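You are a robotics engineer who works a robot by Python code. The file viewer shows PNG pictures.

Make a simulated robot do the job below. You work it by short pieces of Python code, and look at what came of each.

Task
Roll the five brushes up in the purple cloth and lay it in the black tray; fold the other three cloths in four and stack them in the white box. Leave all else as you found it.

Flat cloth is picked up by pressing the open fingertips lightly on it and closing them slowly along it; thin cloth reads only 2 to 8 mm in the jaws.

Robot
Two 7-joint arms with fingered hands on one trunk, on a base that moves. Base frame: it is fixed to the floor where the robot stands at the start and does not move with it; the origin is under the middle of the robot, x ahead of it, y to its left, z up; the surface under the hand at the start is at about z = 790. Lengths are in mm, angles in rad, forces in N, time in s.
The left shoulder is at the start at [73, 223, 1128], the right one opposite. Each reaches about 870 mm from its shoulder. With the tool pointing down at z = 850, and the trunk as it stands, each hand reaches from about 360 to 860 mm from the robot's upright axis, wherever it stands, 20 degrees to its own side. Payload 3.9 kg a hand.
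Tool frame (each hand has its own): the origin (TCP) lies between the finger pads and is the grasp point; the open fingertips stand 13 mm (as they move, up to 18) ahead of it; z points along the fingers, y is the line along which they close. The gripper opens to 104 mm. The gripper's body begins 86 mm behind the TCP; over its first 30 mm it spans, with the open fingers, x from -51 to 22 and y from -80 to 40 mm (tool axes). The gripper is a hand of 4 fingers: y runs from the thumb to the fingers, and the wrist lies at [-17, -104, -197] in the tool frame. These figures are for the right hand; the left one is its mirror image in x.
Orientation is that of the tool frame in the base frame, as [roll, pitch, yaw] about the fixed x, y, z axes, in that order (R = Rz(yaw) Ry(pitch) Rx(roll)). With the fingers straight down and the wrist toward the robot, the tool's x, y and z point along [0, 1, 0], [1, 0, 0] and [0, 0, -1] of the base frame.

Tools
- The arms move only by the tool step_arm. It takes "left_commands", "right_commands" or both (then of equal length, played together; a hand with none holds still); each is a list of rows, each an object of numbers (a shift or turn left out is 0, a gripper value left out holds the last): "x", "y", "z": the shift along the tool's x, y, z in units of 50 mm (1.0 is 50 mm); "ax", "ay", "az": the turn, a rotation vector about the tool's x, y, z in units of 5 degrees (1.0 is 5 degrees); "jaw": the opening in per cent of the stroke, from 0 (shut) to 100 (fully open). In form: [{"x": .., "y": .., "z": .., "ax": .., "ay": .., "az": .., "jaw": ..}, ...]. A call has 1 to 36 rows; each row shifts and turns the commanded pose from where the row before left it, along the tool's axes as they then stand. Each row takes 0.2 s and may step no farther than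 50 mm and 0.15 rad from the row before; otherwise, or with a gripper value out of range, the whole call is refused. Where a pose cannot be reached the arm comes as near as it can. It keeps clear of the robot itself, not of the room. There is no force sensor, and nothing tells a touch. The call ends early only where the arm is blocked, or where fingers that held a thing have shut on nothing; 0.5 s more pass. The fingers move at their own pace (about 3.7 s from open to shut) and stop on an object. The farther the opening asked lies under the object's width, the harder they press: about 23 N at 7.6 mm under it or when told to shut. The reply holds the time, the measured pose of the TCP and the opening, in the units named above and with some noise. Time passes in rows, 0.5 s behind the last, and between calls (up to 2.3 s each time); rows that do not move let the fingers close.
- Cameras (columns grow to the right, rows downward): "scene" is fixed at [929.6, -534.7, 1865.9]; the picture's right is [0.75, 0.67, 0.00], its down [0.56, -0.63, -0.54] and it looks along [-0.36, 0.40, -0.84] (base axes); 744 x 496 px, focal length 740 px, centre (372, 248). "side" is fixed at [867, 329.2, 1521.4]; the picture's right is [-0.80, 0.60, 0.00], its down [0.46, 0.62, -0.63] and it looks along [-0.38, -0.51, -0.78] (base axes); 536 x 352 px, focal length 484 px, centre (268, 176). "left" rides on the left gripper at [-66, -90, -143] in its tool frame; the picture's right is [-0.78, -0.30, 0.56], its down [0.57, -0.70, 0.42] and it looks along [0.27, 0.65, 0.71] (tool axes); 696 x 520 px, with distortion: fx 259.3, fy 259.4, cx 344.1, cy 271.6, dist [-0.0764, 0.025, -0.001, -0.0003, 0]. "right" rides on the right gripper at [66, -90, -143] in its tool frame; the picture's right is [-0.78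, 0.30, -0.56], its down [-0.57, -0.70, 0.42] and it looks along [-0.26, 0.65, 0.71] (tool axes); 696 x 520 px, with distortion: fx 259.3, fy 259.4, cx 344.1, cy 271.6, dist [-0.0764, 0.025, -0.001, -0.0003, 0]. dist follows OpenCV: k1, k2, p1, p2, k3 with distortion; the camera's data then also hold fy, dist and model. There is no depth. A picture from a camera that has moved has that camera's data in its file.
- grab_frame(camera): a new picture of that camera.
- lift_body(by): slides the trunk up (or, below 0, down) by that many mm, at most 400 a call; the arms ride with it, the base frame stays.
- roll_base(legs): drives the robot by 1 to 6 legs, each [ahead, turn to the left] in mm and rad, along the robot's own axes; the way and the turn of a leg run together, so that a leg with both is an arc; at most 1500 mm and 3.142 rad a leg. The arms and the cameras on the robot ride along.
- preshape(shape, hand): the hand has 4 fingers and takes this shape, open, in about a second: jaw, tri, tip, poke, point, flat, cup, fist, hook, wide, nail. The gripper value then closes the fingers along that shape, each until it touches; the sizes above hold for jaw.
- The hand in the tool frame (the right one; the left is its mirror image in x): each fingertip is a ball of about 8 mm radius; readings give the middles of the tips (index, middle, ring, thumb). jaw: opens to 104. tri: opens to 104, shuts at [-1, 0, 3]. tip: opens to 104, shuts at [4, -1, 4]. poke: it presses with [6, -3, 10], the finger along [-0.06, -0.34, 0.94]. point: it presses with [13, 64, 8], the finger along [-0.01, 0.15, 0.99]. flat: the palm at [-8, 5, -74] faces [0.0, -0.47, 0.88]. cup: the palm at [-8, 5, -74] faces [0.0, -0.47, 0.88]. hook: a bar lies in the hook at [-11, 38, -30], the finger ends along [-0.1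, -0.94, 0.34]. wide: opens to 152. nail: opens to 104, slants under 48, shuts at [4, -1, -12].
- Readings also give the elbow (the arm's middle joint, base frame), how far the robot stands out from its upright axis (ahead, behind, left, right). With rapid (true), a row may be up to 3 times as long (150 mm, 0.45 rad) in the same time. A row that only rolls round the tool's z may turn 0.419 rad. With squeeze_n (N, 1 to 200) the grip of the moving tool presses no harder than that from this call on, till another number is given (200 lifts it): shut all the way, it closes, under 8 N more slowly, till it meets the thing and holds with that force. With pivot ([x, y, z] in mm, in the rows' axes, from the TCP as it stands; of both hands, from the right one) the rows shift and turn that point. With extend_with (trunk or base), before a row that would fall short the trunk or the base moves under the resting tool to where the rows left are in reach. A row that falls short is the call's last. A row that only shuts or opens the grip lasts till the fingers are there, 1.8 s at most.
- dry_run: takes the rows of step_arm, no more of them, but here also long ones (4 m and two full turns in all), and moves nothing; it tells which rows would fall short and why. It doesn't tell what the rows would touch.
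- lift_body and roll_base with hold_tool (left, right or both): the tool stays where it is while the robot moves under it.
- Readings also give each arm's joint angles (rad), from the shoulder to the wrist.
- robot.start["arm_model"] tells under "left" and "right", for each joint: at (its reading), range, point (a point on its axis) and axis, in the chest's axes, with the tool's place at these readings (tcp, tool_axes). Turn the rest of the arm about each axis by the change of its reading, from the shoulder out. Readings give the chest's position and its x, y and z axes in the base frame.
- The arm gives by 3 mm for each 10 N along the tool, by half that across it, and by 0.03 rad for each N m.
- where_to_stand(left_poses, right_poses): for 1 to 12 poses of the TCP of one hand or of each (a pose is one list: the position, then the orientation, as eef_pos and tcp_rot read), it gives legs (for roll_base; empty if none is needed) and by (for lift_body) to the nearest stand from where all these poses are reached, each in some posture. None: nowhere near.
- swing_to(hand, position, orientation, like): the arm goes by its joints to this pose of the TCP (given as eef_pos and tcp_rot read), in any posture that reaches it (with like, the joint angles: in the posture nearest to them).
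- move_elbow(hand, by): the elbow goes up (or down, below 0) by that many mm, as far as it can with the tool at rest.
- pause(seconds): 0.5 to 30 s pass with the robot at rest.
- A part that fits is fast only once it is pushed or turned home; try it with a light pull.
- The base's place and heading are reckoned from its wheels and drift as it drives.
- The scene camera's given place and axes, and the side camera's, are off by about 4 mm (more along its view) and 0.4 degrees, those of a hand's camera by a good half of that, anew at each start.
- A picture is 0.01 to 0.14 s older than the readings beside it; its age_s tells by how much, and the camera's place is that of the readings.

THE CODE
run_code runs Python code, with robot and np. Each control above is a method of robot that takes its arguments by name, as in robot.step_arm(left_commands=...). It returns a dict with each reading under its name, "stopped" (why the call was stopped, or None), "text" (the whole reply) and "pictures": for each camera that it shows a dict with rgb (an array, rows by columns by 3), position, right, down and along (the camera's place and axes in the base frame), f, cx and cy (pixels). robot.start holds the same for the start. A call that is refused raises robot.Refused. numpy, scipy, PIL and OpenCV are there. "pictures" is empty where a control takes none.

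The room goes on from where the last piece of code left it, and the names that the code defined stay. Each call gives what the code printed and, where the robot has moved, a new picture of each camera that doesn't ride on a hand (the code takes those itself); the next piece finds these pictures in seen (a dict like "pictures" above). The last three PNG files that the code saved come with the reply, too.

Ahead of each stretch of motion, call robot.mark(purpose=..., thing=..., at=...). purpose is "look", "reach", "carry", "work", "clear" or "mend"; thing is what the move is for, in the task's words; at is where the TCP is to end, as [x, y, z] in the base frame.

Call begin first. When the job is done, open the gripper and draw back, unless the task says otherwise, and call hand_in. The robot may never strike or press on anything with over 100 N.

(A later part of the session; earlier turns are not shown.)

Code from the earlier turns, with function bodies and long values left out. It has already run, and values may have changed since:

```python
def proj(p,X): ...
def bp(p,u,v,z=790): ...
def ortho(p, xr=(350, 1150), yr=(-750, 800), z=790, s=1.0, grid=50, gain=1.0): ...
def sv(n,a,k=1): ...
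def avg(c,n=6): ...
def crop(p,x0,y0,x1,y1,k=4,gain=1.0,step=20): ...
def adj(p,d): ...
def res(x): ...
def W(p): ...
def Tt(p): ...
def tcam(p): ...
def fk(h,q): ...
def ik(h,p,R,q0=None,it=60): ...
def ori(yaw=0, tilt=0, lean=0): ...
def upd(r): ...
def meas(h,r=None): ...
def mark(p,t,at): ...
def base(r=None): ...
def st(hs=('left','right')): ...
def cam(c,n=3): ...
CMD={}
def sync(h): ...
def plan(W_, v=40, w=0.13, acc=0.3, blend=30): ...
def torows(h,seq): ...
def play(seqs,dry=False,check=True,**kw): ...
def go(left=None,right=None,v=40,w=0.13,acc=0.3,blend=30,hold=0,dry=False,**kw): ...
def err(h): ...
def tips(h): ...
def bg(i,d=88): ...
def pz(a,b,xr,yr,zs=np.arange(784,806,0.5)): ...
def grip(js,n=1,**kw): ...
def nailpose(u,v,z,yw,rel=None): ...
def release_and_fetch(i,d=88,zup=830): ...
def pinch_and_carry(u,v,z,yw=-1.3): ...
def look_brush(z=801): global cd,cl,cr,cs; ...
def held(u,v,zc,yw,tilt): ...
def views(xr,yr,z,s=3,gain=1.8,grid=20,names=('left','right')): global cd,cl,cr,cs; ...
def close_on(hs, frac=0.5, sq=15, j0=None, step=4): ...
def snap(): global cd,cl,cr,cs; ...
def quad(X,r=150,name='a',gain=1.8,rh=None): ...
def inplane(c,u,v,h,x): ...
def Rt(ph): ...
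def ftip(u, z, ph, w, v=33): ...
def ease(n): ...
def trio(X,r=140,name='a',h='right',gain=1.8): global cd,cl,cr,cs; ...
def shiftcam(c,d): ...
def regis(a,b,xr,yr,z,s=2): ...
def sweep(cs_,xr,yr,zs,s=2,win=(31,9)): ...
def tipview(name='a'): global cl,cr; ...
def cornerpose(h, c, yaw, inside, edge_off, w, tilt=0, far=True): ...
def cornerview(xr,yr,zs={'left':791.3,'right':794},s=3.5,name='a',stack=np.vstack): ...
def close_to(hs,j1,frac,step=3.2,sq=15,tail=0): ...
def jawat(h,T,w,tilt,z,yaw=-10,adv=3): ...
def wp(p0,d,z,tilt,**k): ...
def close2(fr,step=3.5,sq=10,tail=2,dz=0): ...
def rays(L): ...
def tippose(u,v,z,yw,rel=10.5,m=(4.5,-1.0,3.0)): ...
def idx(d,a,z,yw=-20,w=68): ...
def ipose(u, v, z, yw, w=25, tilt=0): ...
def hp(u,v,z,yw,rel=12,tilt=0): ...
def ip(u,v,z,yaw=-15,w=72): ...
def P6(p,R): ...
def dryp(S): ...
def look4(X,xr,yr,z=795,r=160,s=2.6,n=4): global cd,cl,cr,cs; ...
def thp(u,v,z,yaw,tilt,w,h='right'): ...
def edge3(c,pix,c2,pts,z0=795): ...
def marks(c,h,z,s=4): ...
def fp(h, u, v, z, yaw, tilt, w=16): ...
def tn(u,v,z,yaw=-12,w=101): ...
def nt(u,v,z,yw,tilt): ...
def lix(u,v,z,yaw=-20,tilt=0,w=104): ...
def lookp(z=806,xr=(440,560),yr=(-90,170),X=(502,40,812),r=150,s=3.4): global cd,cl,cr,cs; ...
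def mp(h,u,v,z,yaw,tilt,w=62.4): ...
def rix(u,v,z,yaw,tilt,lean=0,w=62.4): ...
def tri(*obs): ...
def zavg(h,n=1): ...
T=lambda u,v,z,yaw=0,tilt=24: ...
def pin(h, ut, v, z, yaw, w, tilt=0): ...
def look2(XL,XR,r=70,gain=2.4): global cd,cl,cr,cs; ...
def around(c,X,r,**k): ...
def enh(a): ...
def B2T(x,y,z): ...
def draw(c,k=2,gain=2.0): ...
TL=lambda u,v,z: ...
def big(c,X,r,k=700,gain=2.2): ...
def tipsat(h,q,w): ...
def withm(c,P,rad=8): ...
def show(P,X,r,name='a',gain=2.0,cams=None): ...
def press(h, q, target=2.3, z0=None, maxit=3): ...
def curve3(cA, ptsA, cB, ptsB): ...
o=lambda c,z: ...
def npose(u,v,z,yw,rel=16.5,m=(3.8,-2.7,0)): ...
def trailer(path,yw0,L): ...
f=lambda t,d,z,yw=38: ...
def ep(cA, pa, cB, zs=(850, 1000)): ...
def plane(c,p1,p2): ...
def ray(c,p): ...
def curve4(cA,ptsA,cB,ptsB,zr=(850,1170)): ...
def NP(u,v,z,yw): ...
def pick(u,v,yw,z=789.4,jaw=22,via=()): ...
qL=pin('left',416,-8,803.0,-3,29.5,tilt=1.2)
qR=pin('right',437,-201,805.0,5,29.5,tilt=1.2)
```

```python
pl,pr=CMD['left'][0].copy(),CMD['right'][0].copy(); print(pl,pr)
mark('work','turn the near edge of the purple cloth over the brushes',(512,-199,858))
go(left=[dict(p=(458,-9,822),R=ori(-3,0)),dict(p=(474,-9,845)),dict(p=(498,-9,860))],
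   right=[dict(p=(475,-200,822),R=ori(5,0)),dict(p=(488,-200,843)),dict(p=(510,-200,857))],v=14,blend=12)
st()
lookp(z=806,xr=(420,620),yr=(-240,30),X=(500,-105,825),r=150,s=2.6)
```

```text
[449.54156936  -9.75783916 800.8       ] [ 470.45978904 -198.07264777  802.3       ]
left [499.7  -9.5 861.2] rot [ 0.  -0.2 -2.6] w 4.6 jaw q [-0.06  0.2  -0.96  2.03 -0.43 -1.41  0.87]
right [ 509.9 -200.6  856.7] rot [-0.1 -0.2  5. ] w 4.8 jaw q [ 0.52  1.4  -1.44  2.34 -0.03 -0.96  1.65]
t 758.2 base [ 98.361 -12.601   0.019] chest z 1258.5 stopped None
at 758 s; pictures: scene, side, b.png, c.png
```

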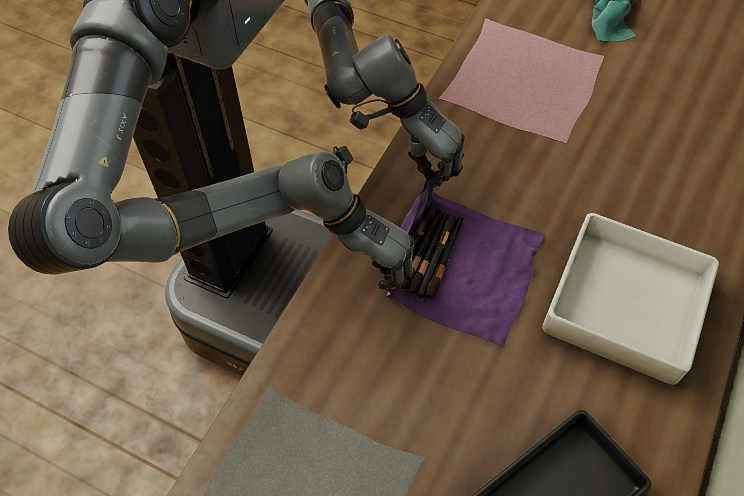

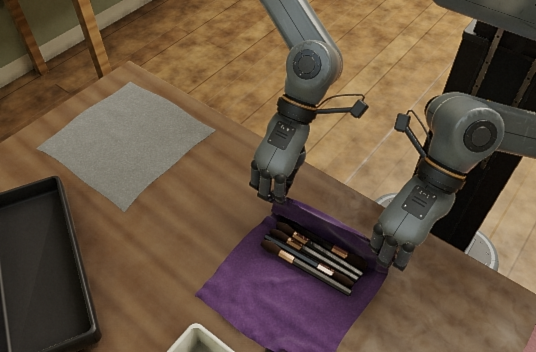

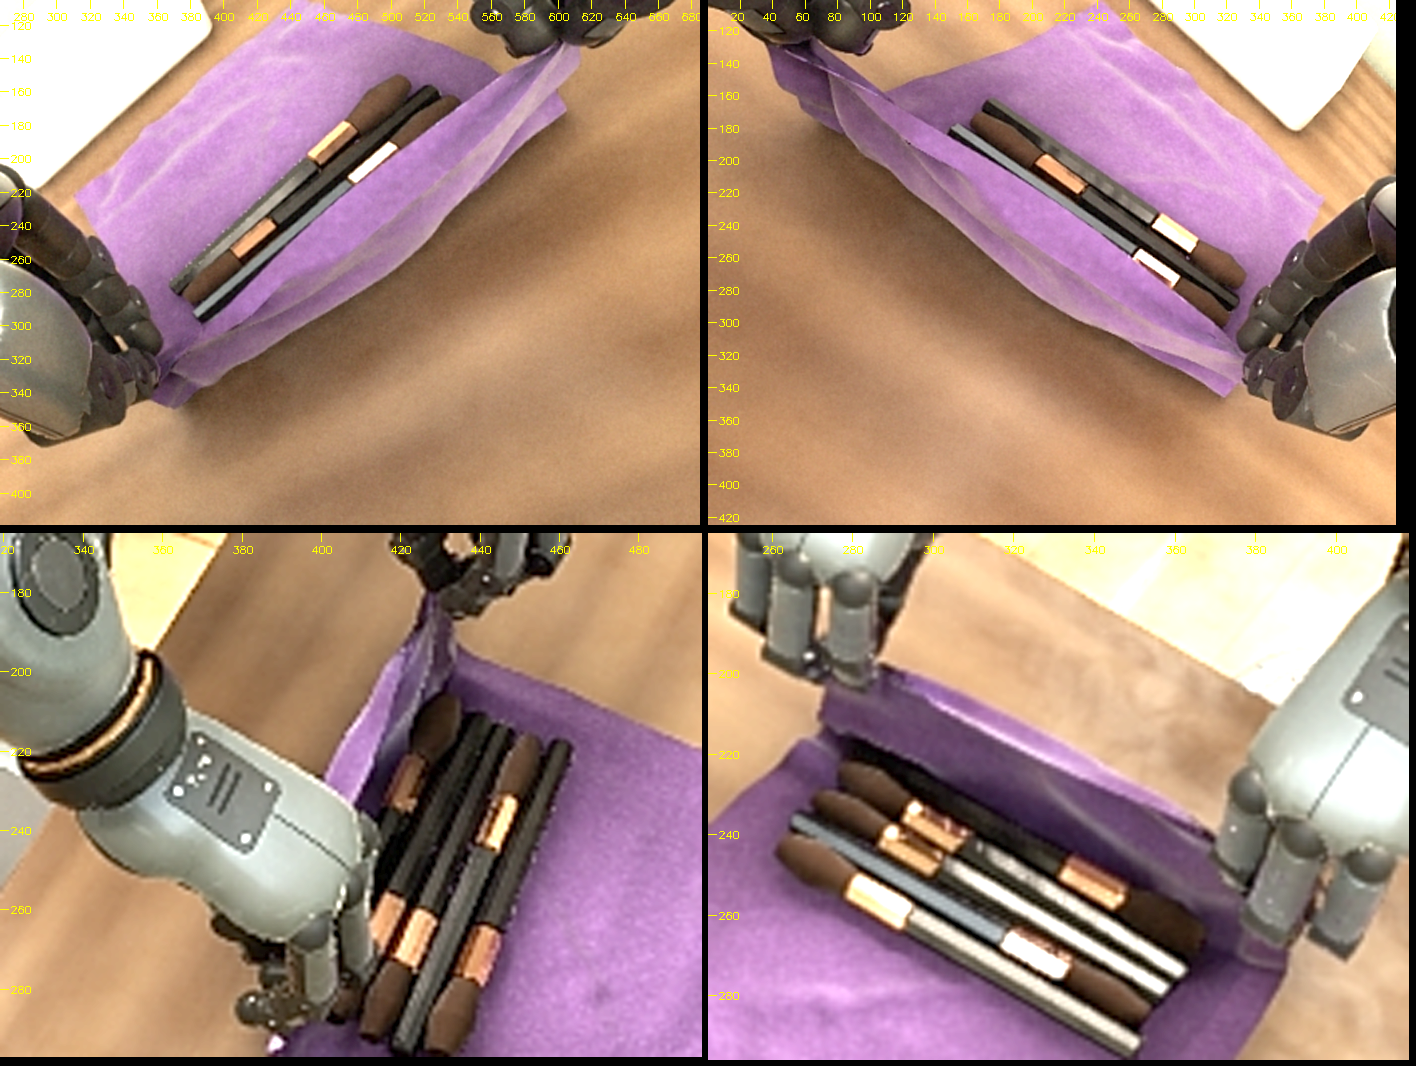

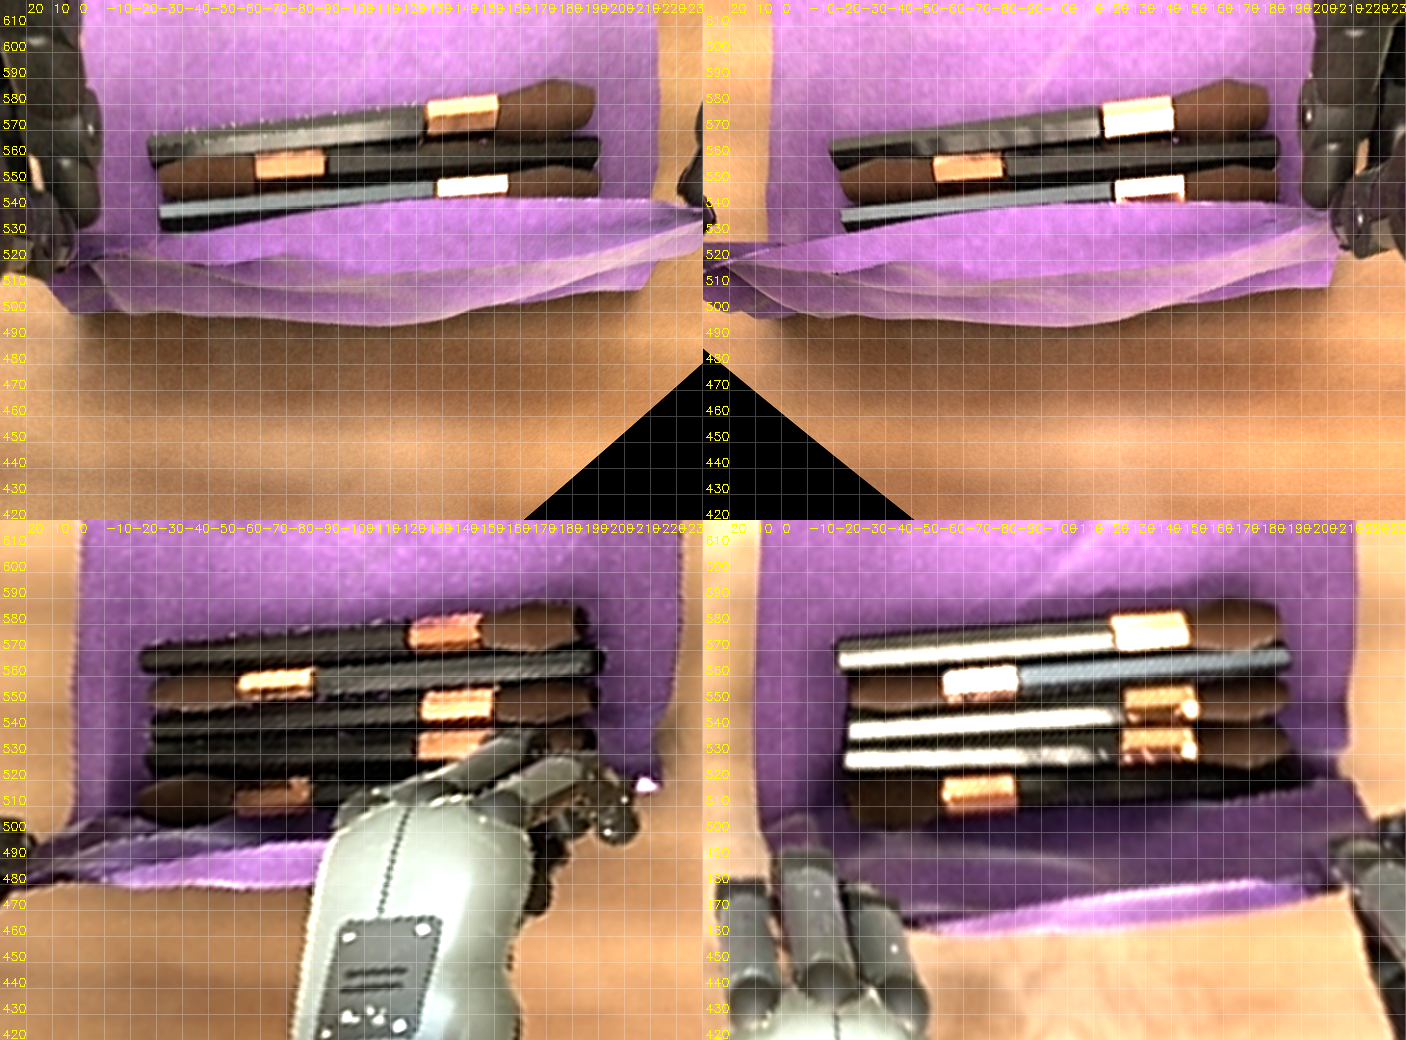

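```python
mark('work','turn the near edge of the purple cloth over the brushes',(564,-199,826))
go(left=[dict(p=(524,-9,856)),dict(p=(543,-9,841)),dict(p=(552,-9,825))],
   right=[dict(p=(535,-200,853)),dict(p=(555,-199,840)),dict(p=(564,-199,826))],v=12,blend=12)
st()
lookp(z=812,xr=(470,640),yr=(-240,30),X=(540,-105,815),r=150,s=2.6)
```

```text
left [553.3  -9.1 826.3] rot [ 0.  -0.2 -2.6] w 4.6 jaw q [ 0.08  0.22 -0.91  1.84 -0.32 -1.31  0.93]
right [ 564.2 -199.4  825.5] rot [-0.1 -0.2  5. ] w 4.8 jaw q [ 0.6   1.26 -1.45  2.13  0.05 -0.88  1.61]
t 760.3 base [ 98.361 -12.601   0.019] chest z 1258.3 stopped None
at 760 s; pictures: scene, side, b.png, c.png
```

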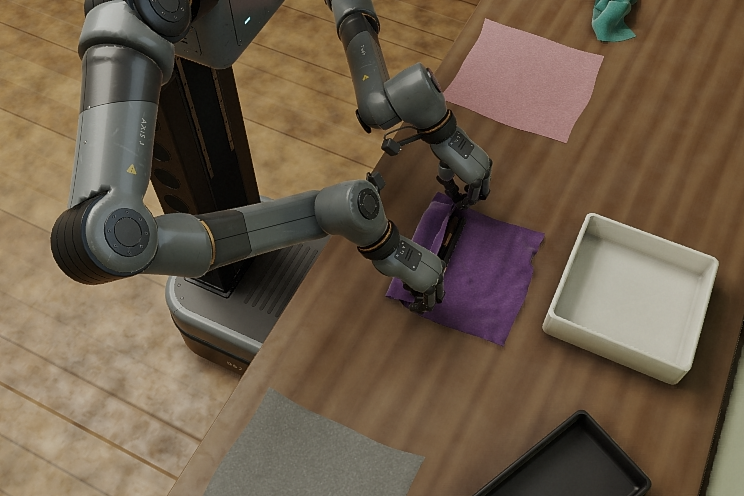

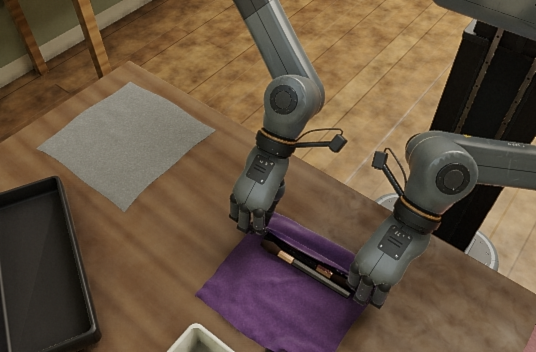

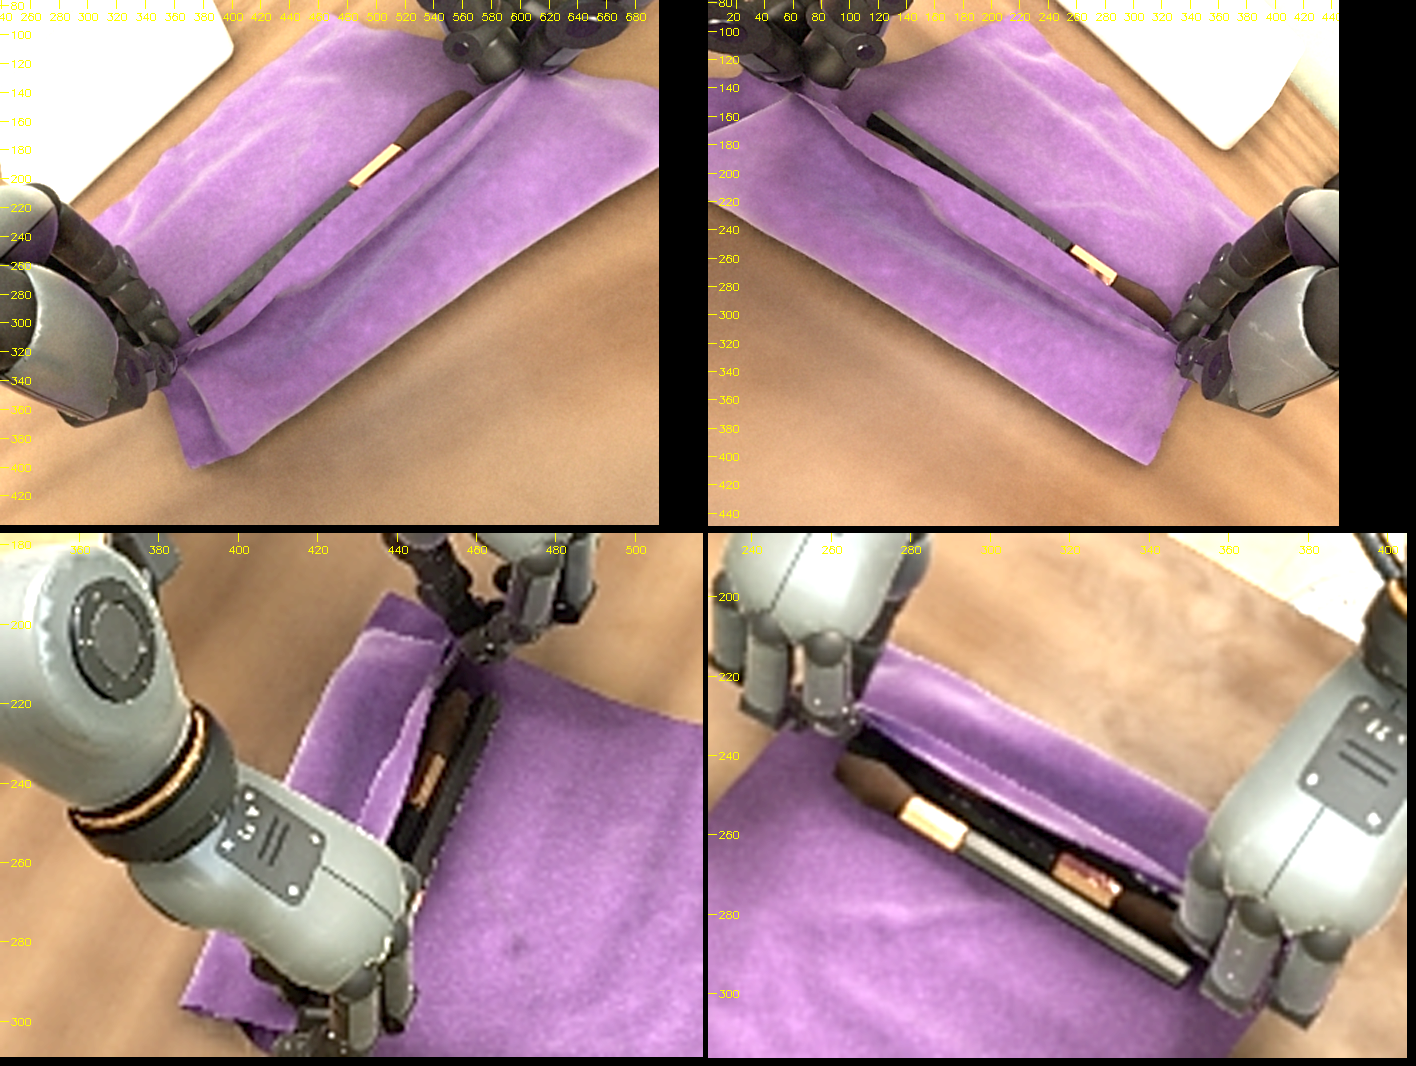

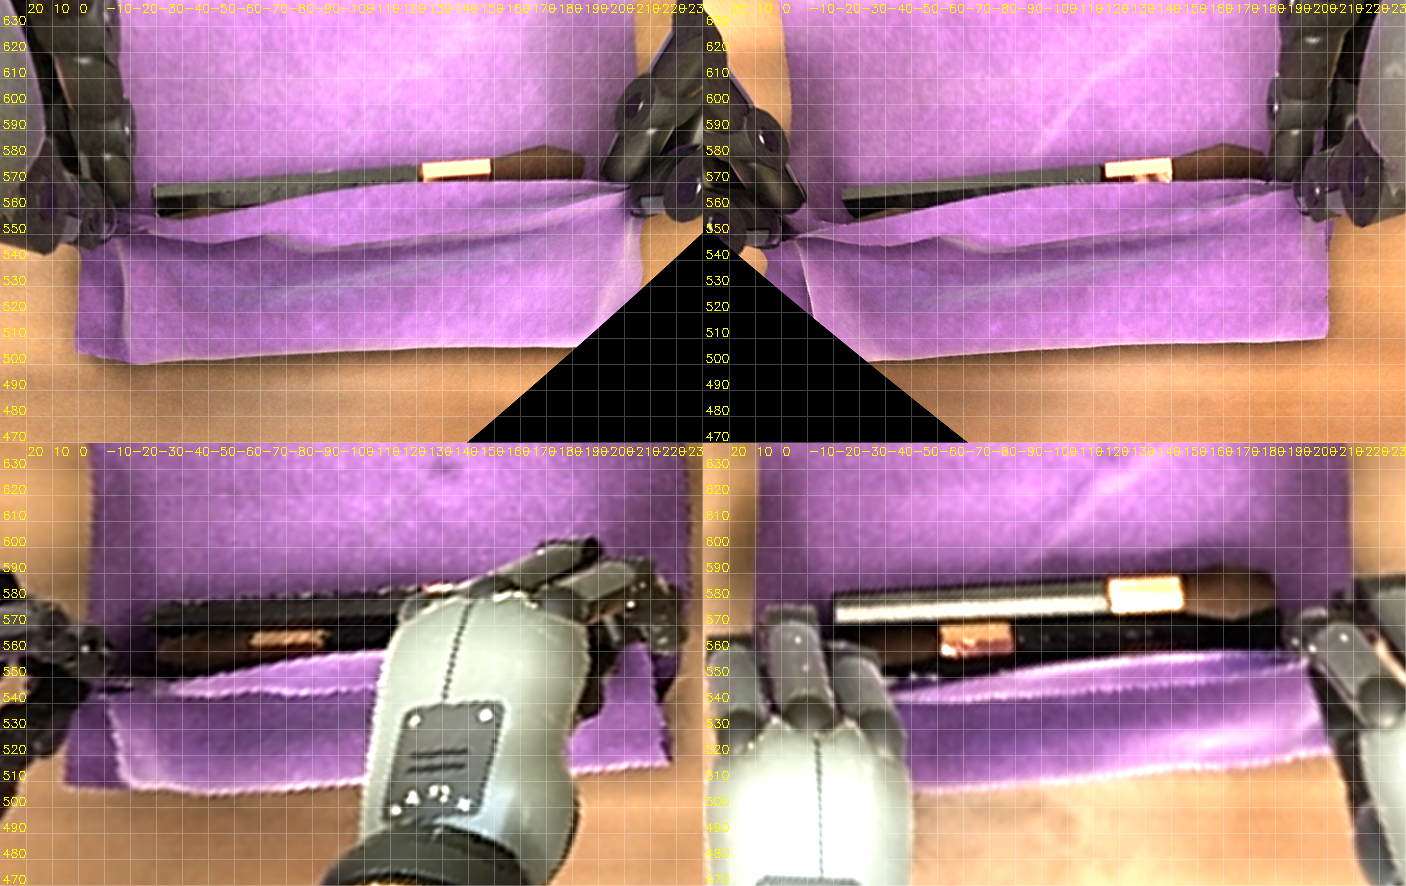

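```python
mark('clear','let go of the near edge of the purple cloth',(560,-199,825))
go(left=[dict(p=(549,-9,823),jaw=40)],right=[dict(p=(560,-199,824),jaw=40)],v=3,hold=4)
st()
lookp(z=812,xr=(470,640),yr=(-240,30),X=(540,-105,815),r=150,s=2.6)
```

```text
left [550.9  -9.4 824.7] rot [ 0.  -0.2 -2.6] w 41.4 jaw q [ 0.08  0.22 -0.91  1.84 -0.32 -1.3   0.93]
right [ 560.1 -199.5  823.2] rot [-0.1 -0.2  5. ] w 40.9 jaw q [ 0.59  1.27 -1.45  2.13  0.04 -0.88  1.62]
t 761.7 base [ 98.361 -12.601   0.019] chest z 1258.3 stopped None
at 762 s; pictures: scene, side, b.png, c.png
```

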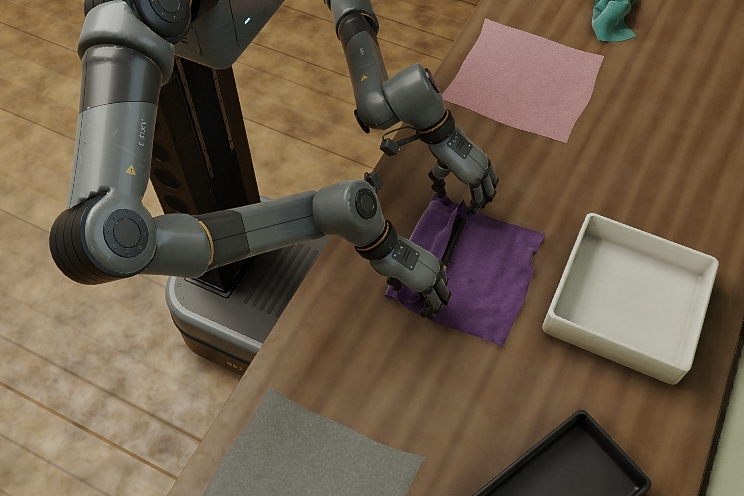

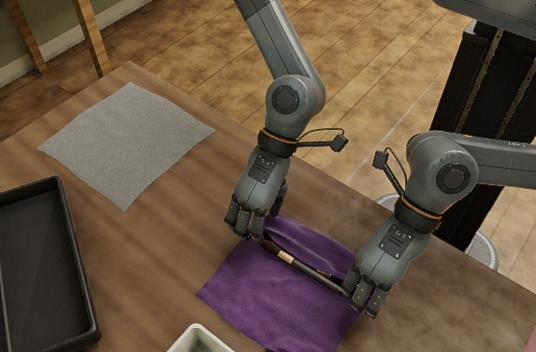

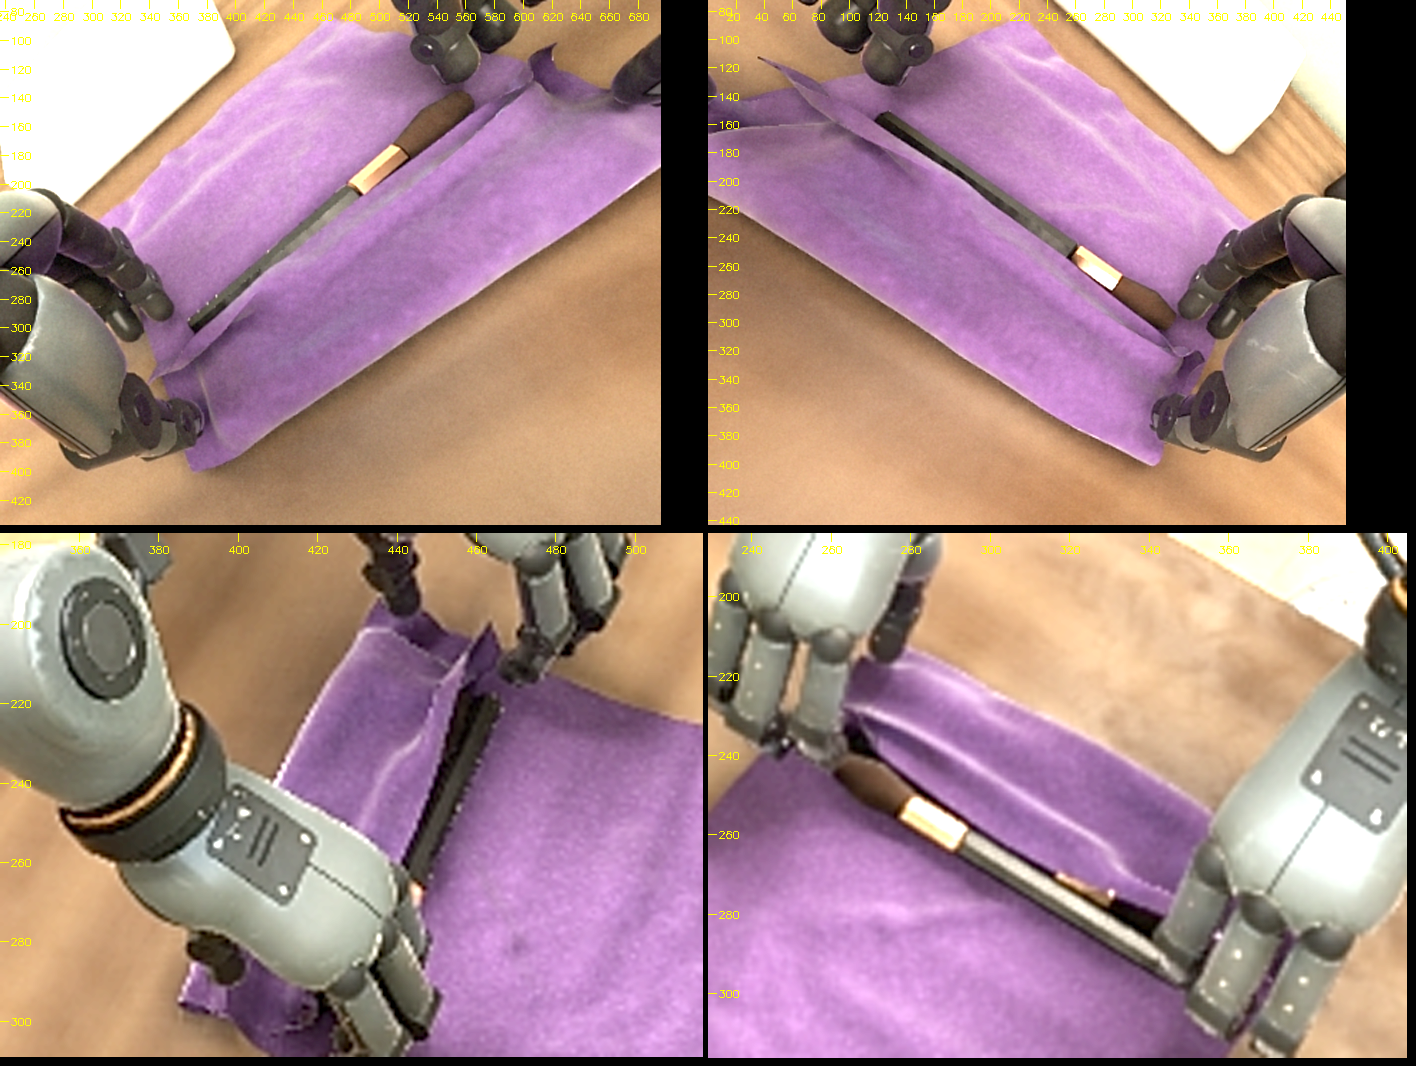

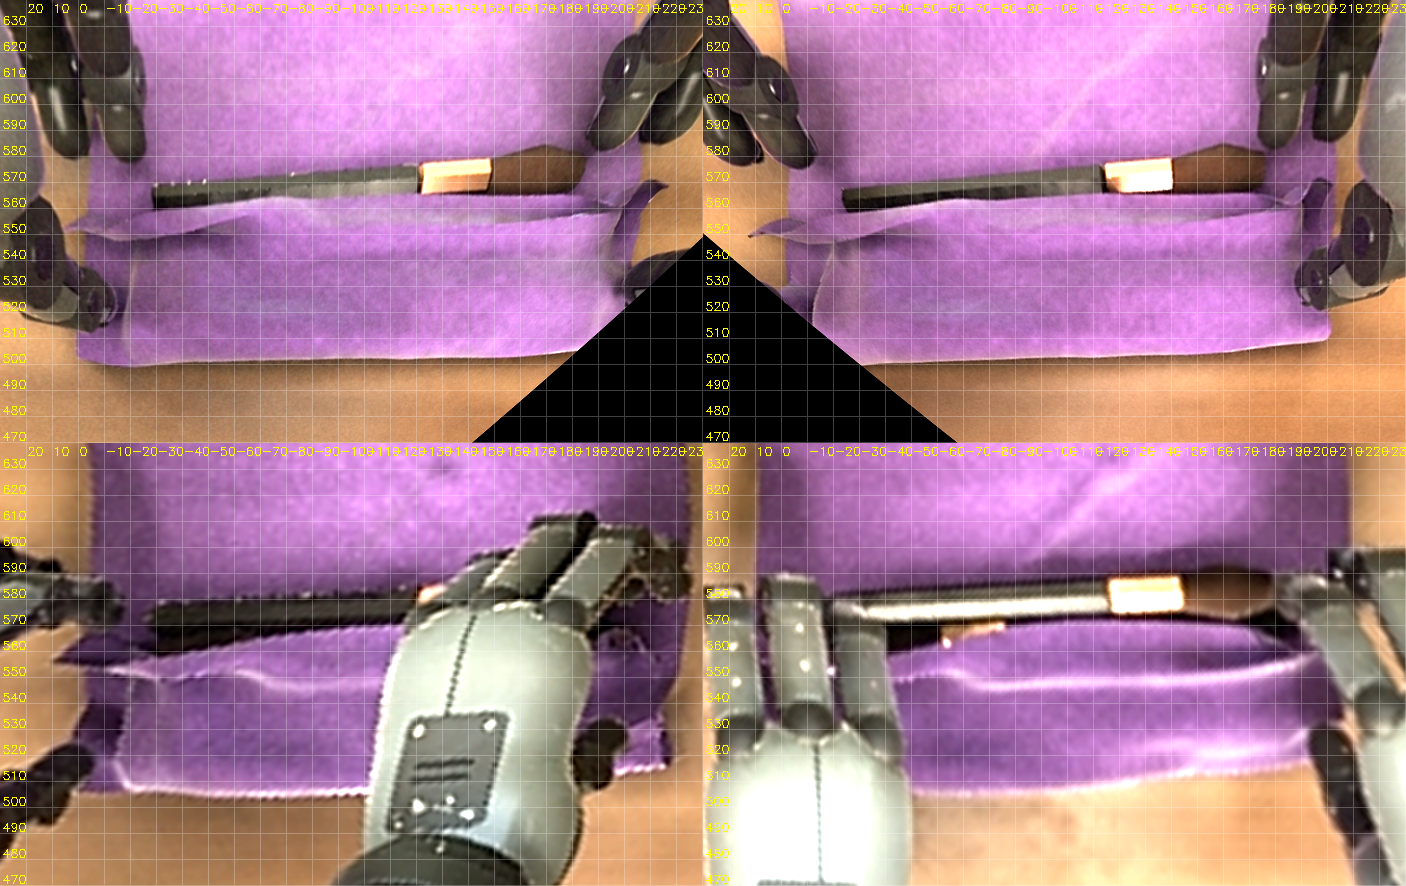

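```python
qL=pin('left',659,-1,803.0,-3,41.6,tilt=0); qR=pin('right',673,-204,805.0,5,41.6,tilt=0)
print(tipsat('left',qL,41.6).round(1)); print(tipsat('right',qR,41.6).round(1))
mark('reach','far corners of the purple cloth',qR['p'])
go(left=[dict(p=(585,-6,821),v=14),dict(p=(612,-5,821),v=14),dict(p=(650,-3,828)),dict(p=qL['p']+[0,0,14],R=qL['R'])],
   right=[dict(p=(596,-201,822)),dict(p=(623,-201,822)),dict(p=(662,-201,830)),dict(p=qR['p']+[0,0,14],R=qR['R'])],v=22,blend=15)
st()
cl=cam('left',4); cr=cam('right',4); cs=cam('scene',4); cd=cam('side',4)
PL=tips('left')-[0,0,15]; PR=tips('right')-[0,0,15]
show(list(PL),(690,-1,797),70,'a'); show(list(PR),(703,-202,797),70,'b')
o=lambda c:ortho(c,(480,760),(-260,50),797,2.2,gain=2.2,grid=20)
sv('c',np.vstack([np.hstack([o(cl),o(cr)]),np.hstack([o(cs),o(cd)])]))
```

```text
[[716.1 -13.  799. ]
 [717.6   6.9 798.8]
 [718.7  27.9 803. ]
 [659.   -1.  800. ]]
[[ 729.7 -190.   801. ]
 [ 731.8 -209.9  800.8]
 [ 733.7 -230.8  805. ]
 [ 673.  -204.   802. ]]
left [690.1  -1.9 817.7] rot [ 0.1 -0.1 -2.7] w 41.4 jaw q [ 0.48  0.22 -0.86  1.42 -0.02 -1.15  0.96]
right [ 702.3 -201.8  817.6] rot [-0.1 -0.   5.1] w 40.9 jaw q [ 0.83  1.03 -1.44  1.68  0.39 -0.73  1.38]
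t 764.4 base [ 98.361 -12.601   0.019] chest z 1259.0 stopped None
at 764 s; pictures: scene, side, a.png, b.png, c.png
```

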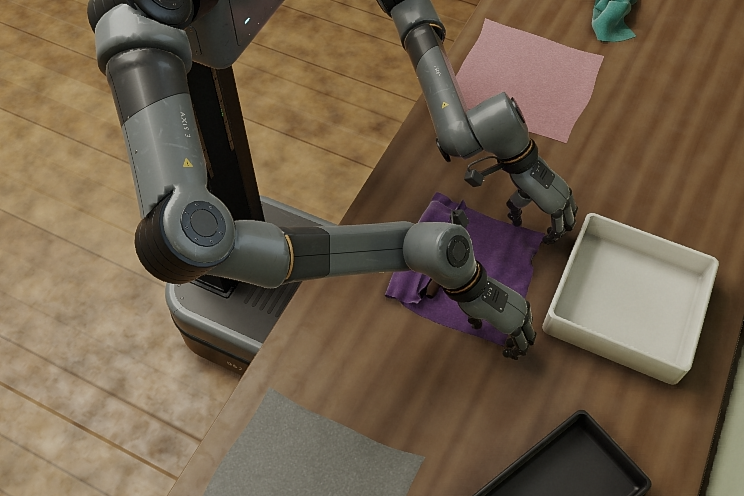

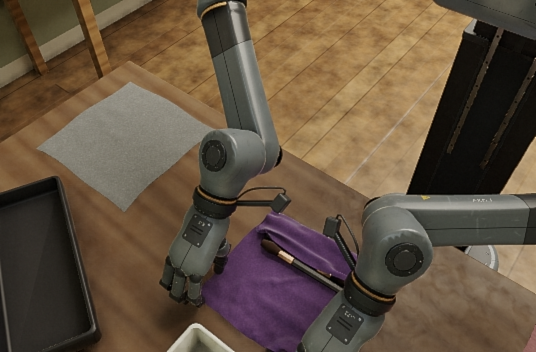

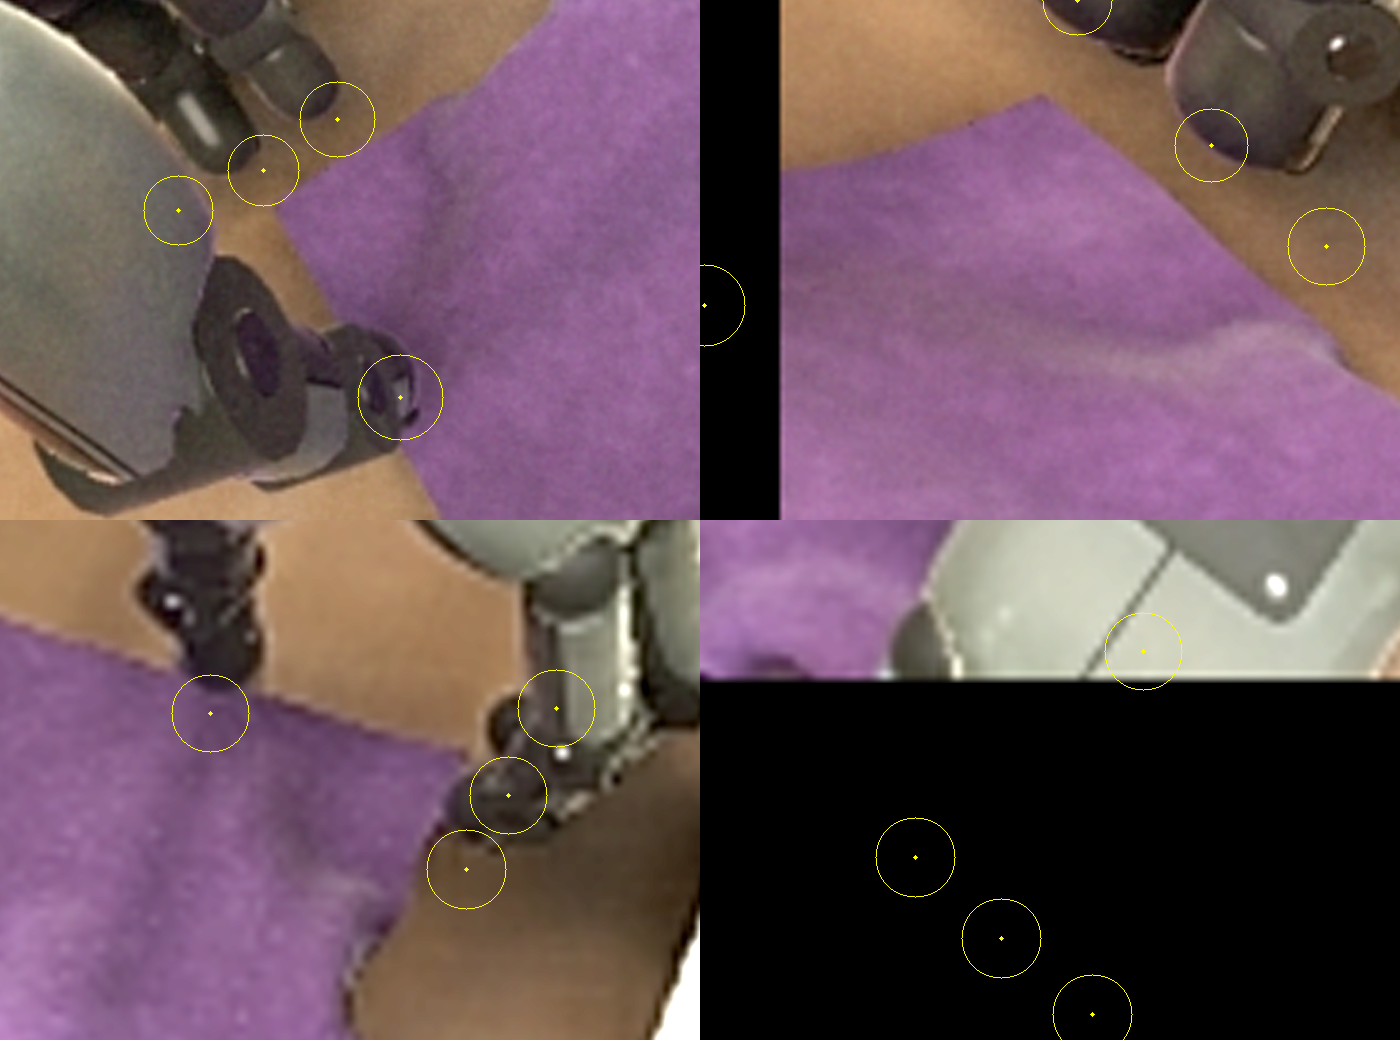

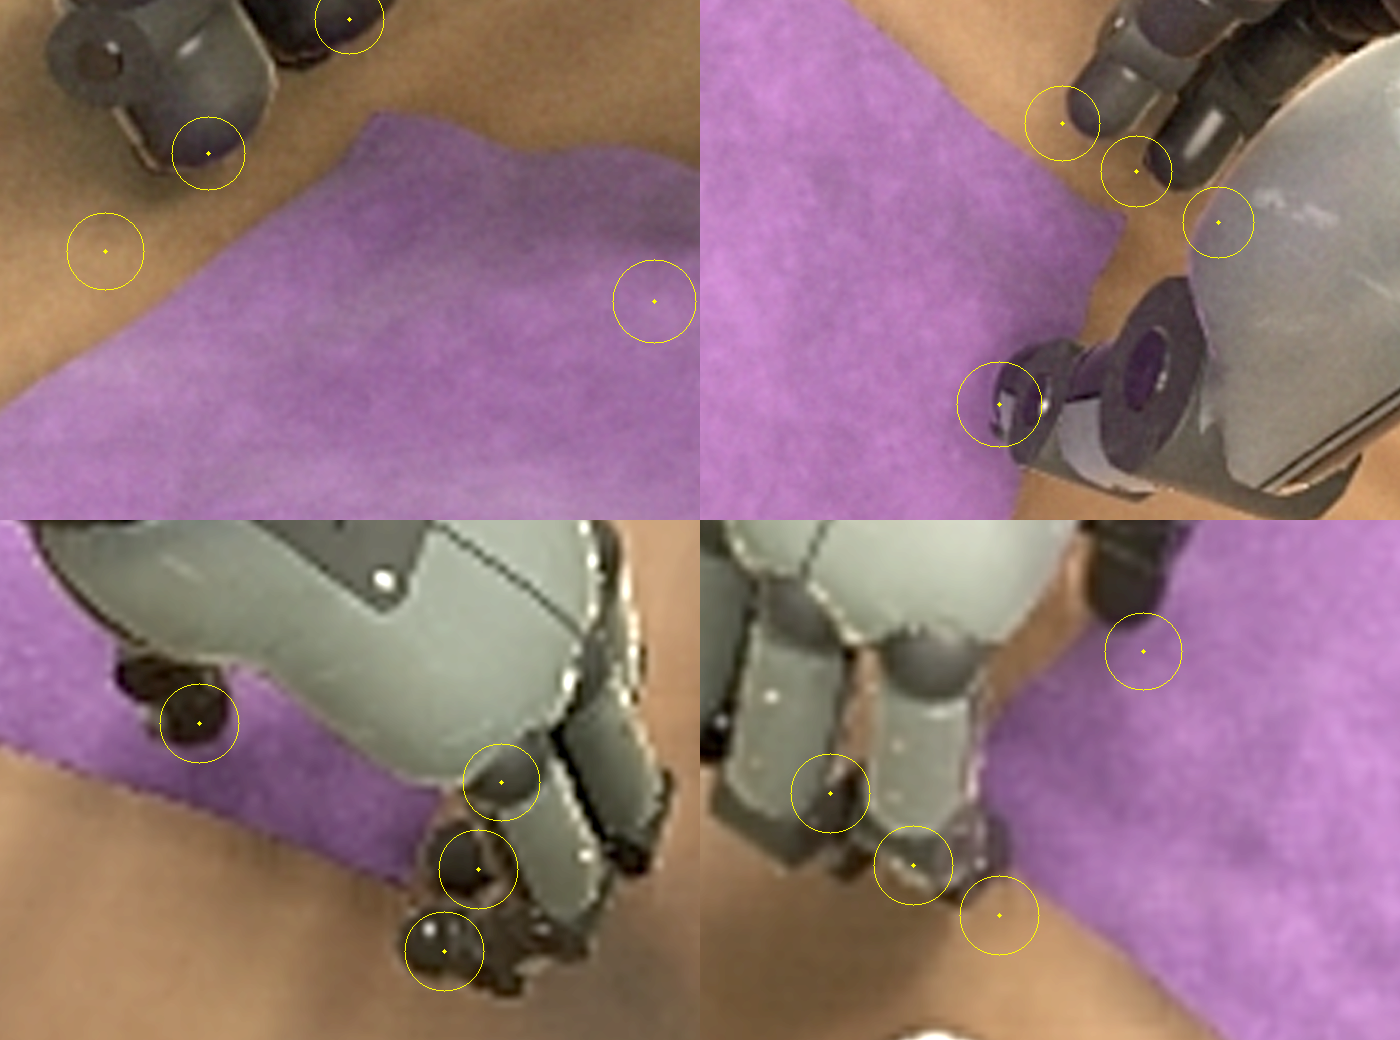

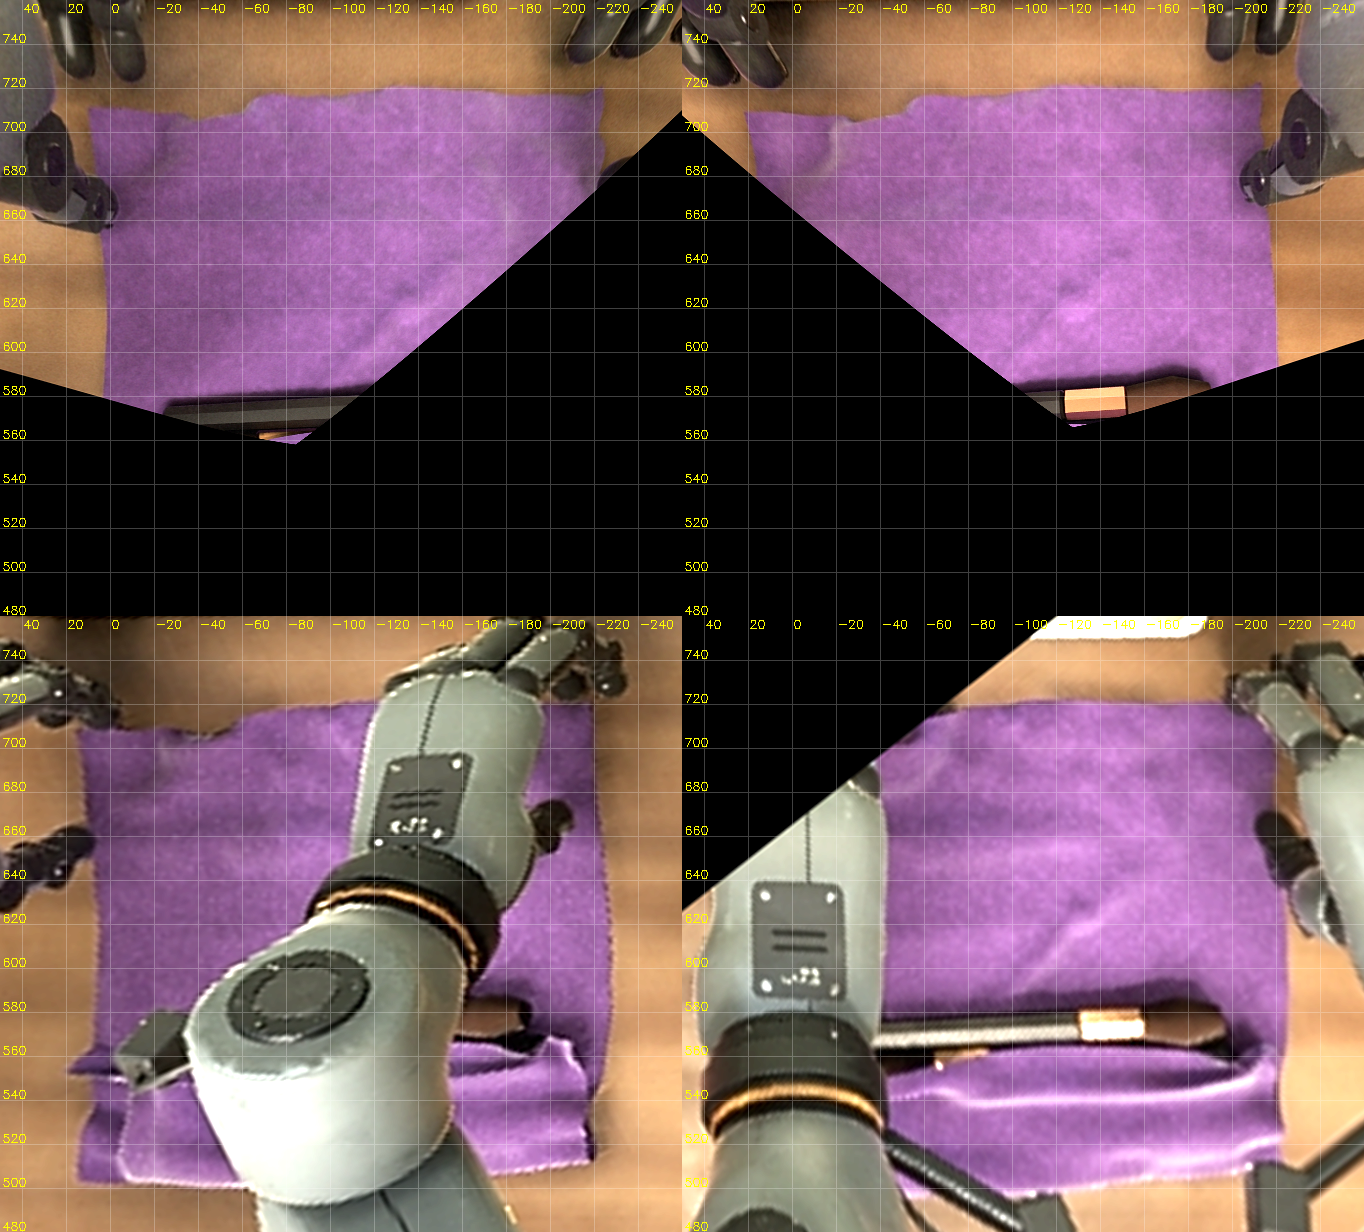

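```python
qL=pin('left',661,-8,801.5,-3,41.6,tilt=0); qR=pin('right',673,-200,803.5,5,41.6,tilt=0)
mark('reach','far corners of the purple cloth',qR['p'])
go(left=[dict(p=qL['p']+[0,0,9]),dict(p=qL['p'],v=5)],right=[dict(p=qR['p']+[0,0,9]),dict(p=qR['p'])],v=10,blend=5)
print(zavg('left'),zavg('right'))
```

```text
[1.08311515 0.58967781 1.6       ] [-0.42556689 -1.16944608  1.1       ]
at 766 s; pictures: scene, side
```

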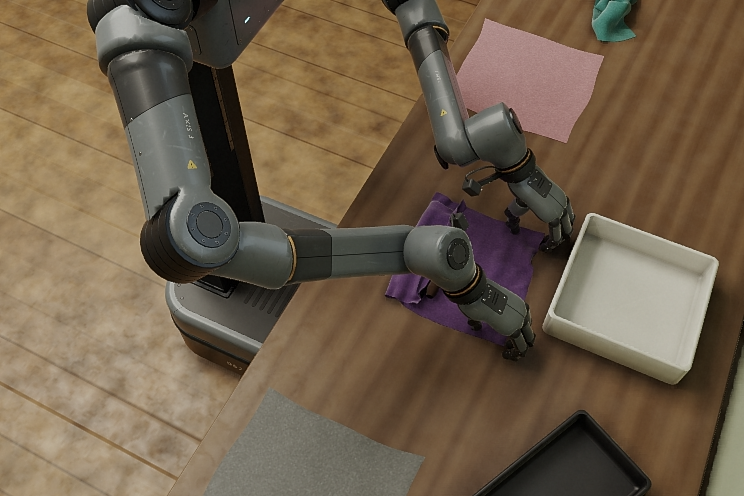

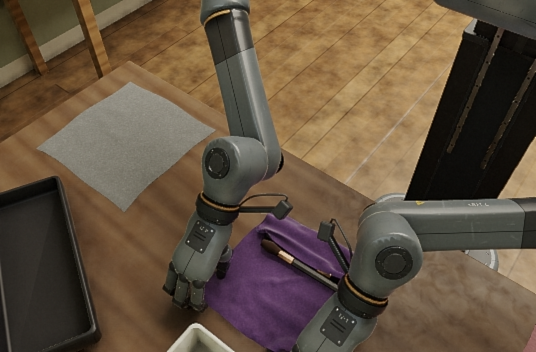

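```python
mark('work','pinch the far corners of the purple cloth',(682,-199,803))
go(left=[dict(p=CMD['left'][0]-[0,0,2.2])],right=[dict(p=CMD['right'][0]-[0,0,0.9])],v=5)
print(zavg('left'),zavg('right'))
close2({'left':-0.5,'right':-0.5},step=3.3,sq=12,tail=2,dz=0.8)
st()
cl=cam('left',4); cr=cam('right',4); cs=cam('scene',4); cd=cam('side',4)
show([],(672,-8,802),55,'a'); show([],(684,-200,802),55,'b'); print(tips('left').round(1),tips('right').round(1))
```

```text
[0.45160609 0.55509016 3.2       ] [-0.12710619 -0.83639772  1.9       ]
left [671.1  -8.1 802.3] rot [ 0.1 -0.3 -2.6] w 6.4 jaw q [ 0.47  0.25 -0.94  1.44 -0.03 -1.14  1.04]
right [ 681.8 -199.9  803.9] rot [-0.  -0.1  5. ] w 8.4 jaw q [ 0.76  1.03 -1.43  1.71  0.3  -0.74  1.42]
t 769.2 base [ 98.361 -12.601   0.019] chest z 1259.1 stopped None
[[680.7 -17.4 798.1]
 [680.4   2.6 799.8]
 [678.2  21.4 802.3]
 [666.8  -8.9 802.2]] [[ 690.8 -191.3  800.3]
 [ 691.2 -209.8  802.6]
 [ 690.8 -228.9  803.7]
 [ 678.8 -199.1  803.5]]
at 769 s; pictures: scene, side, a.png, b.png
```

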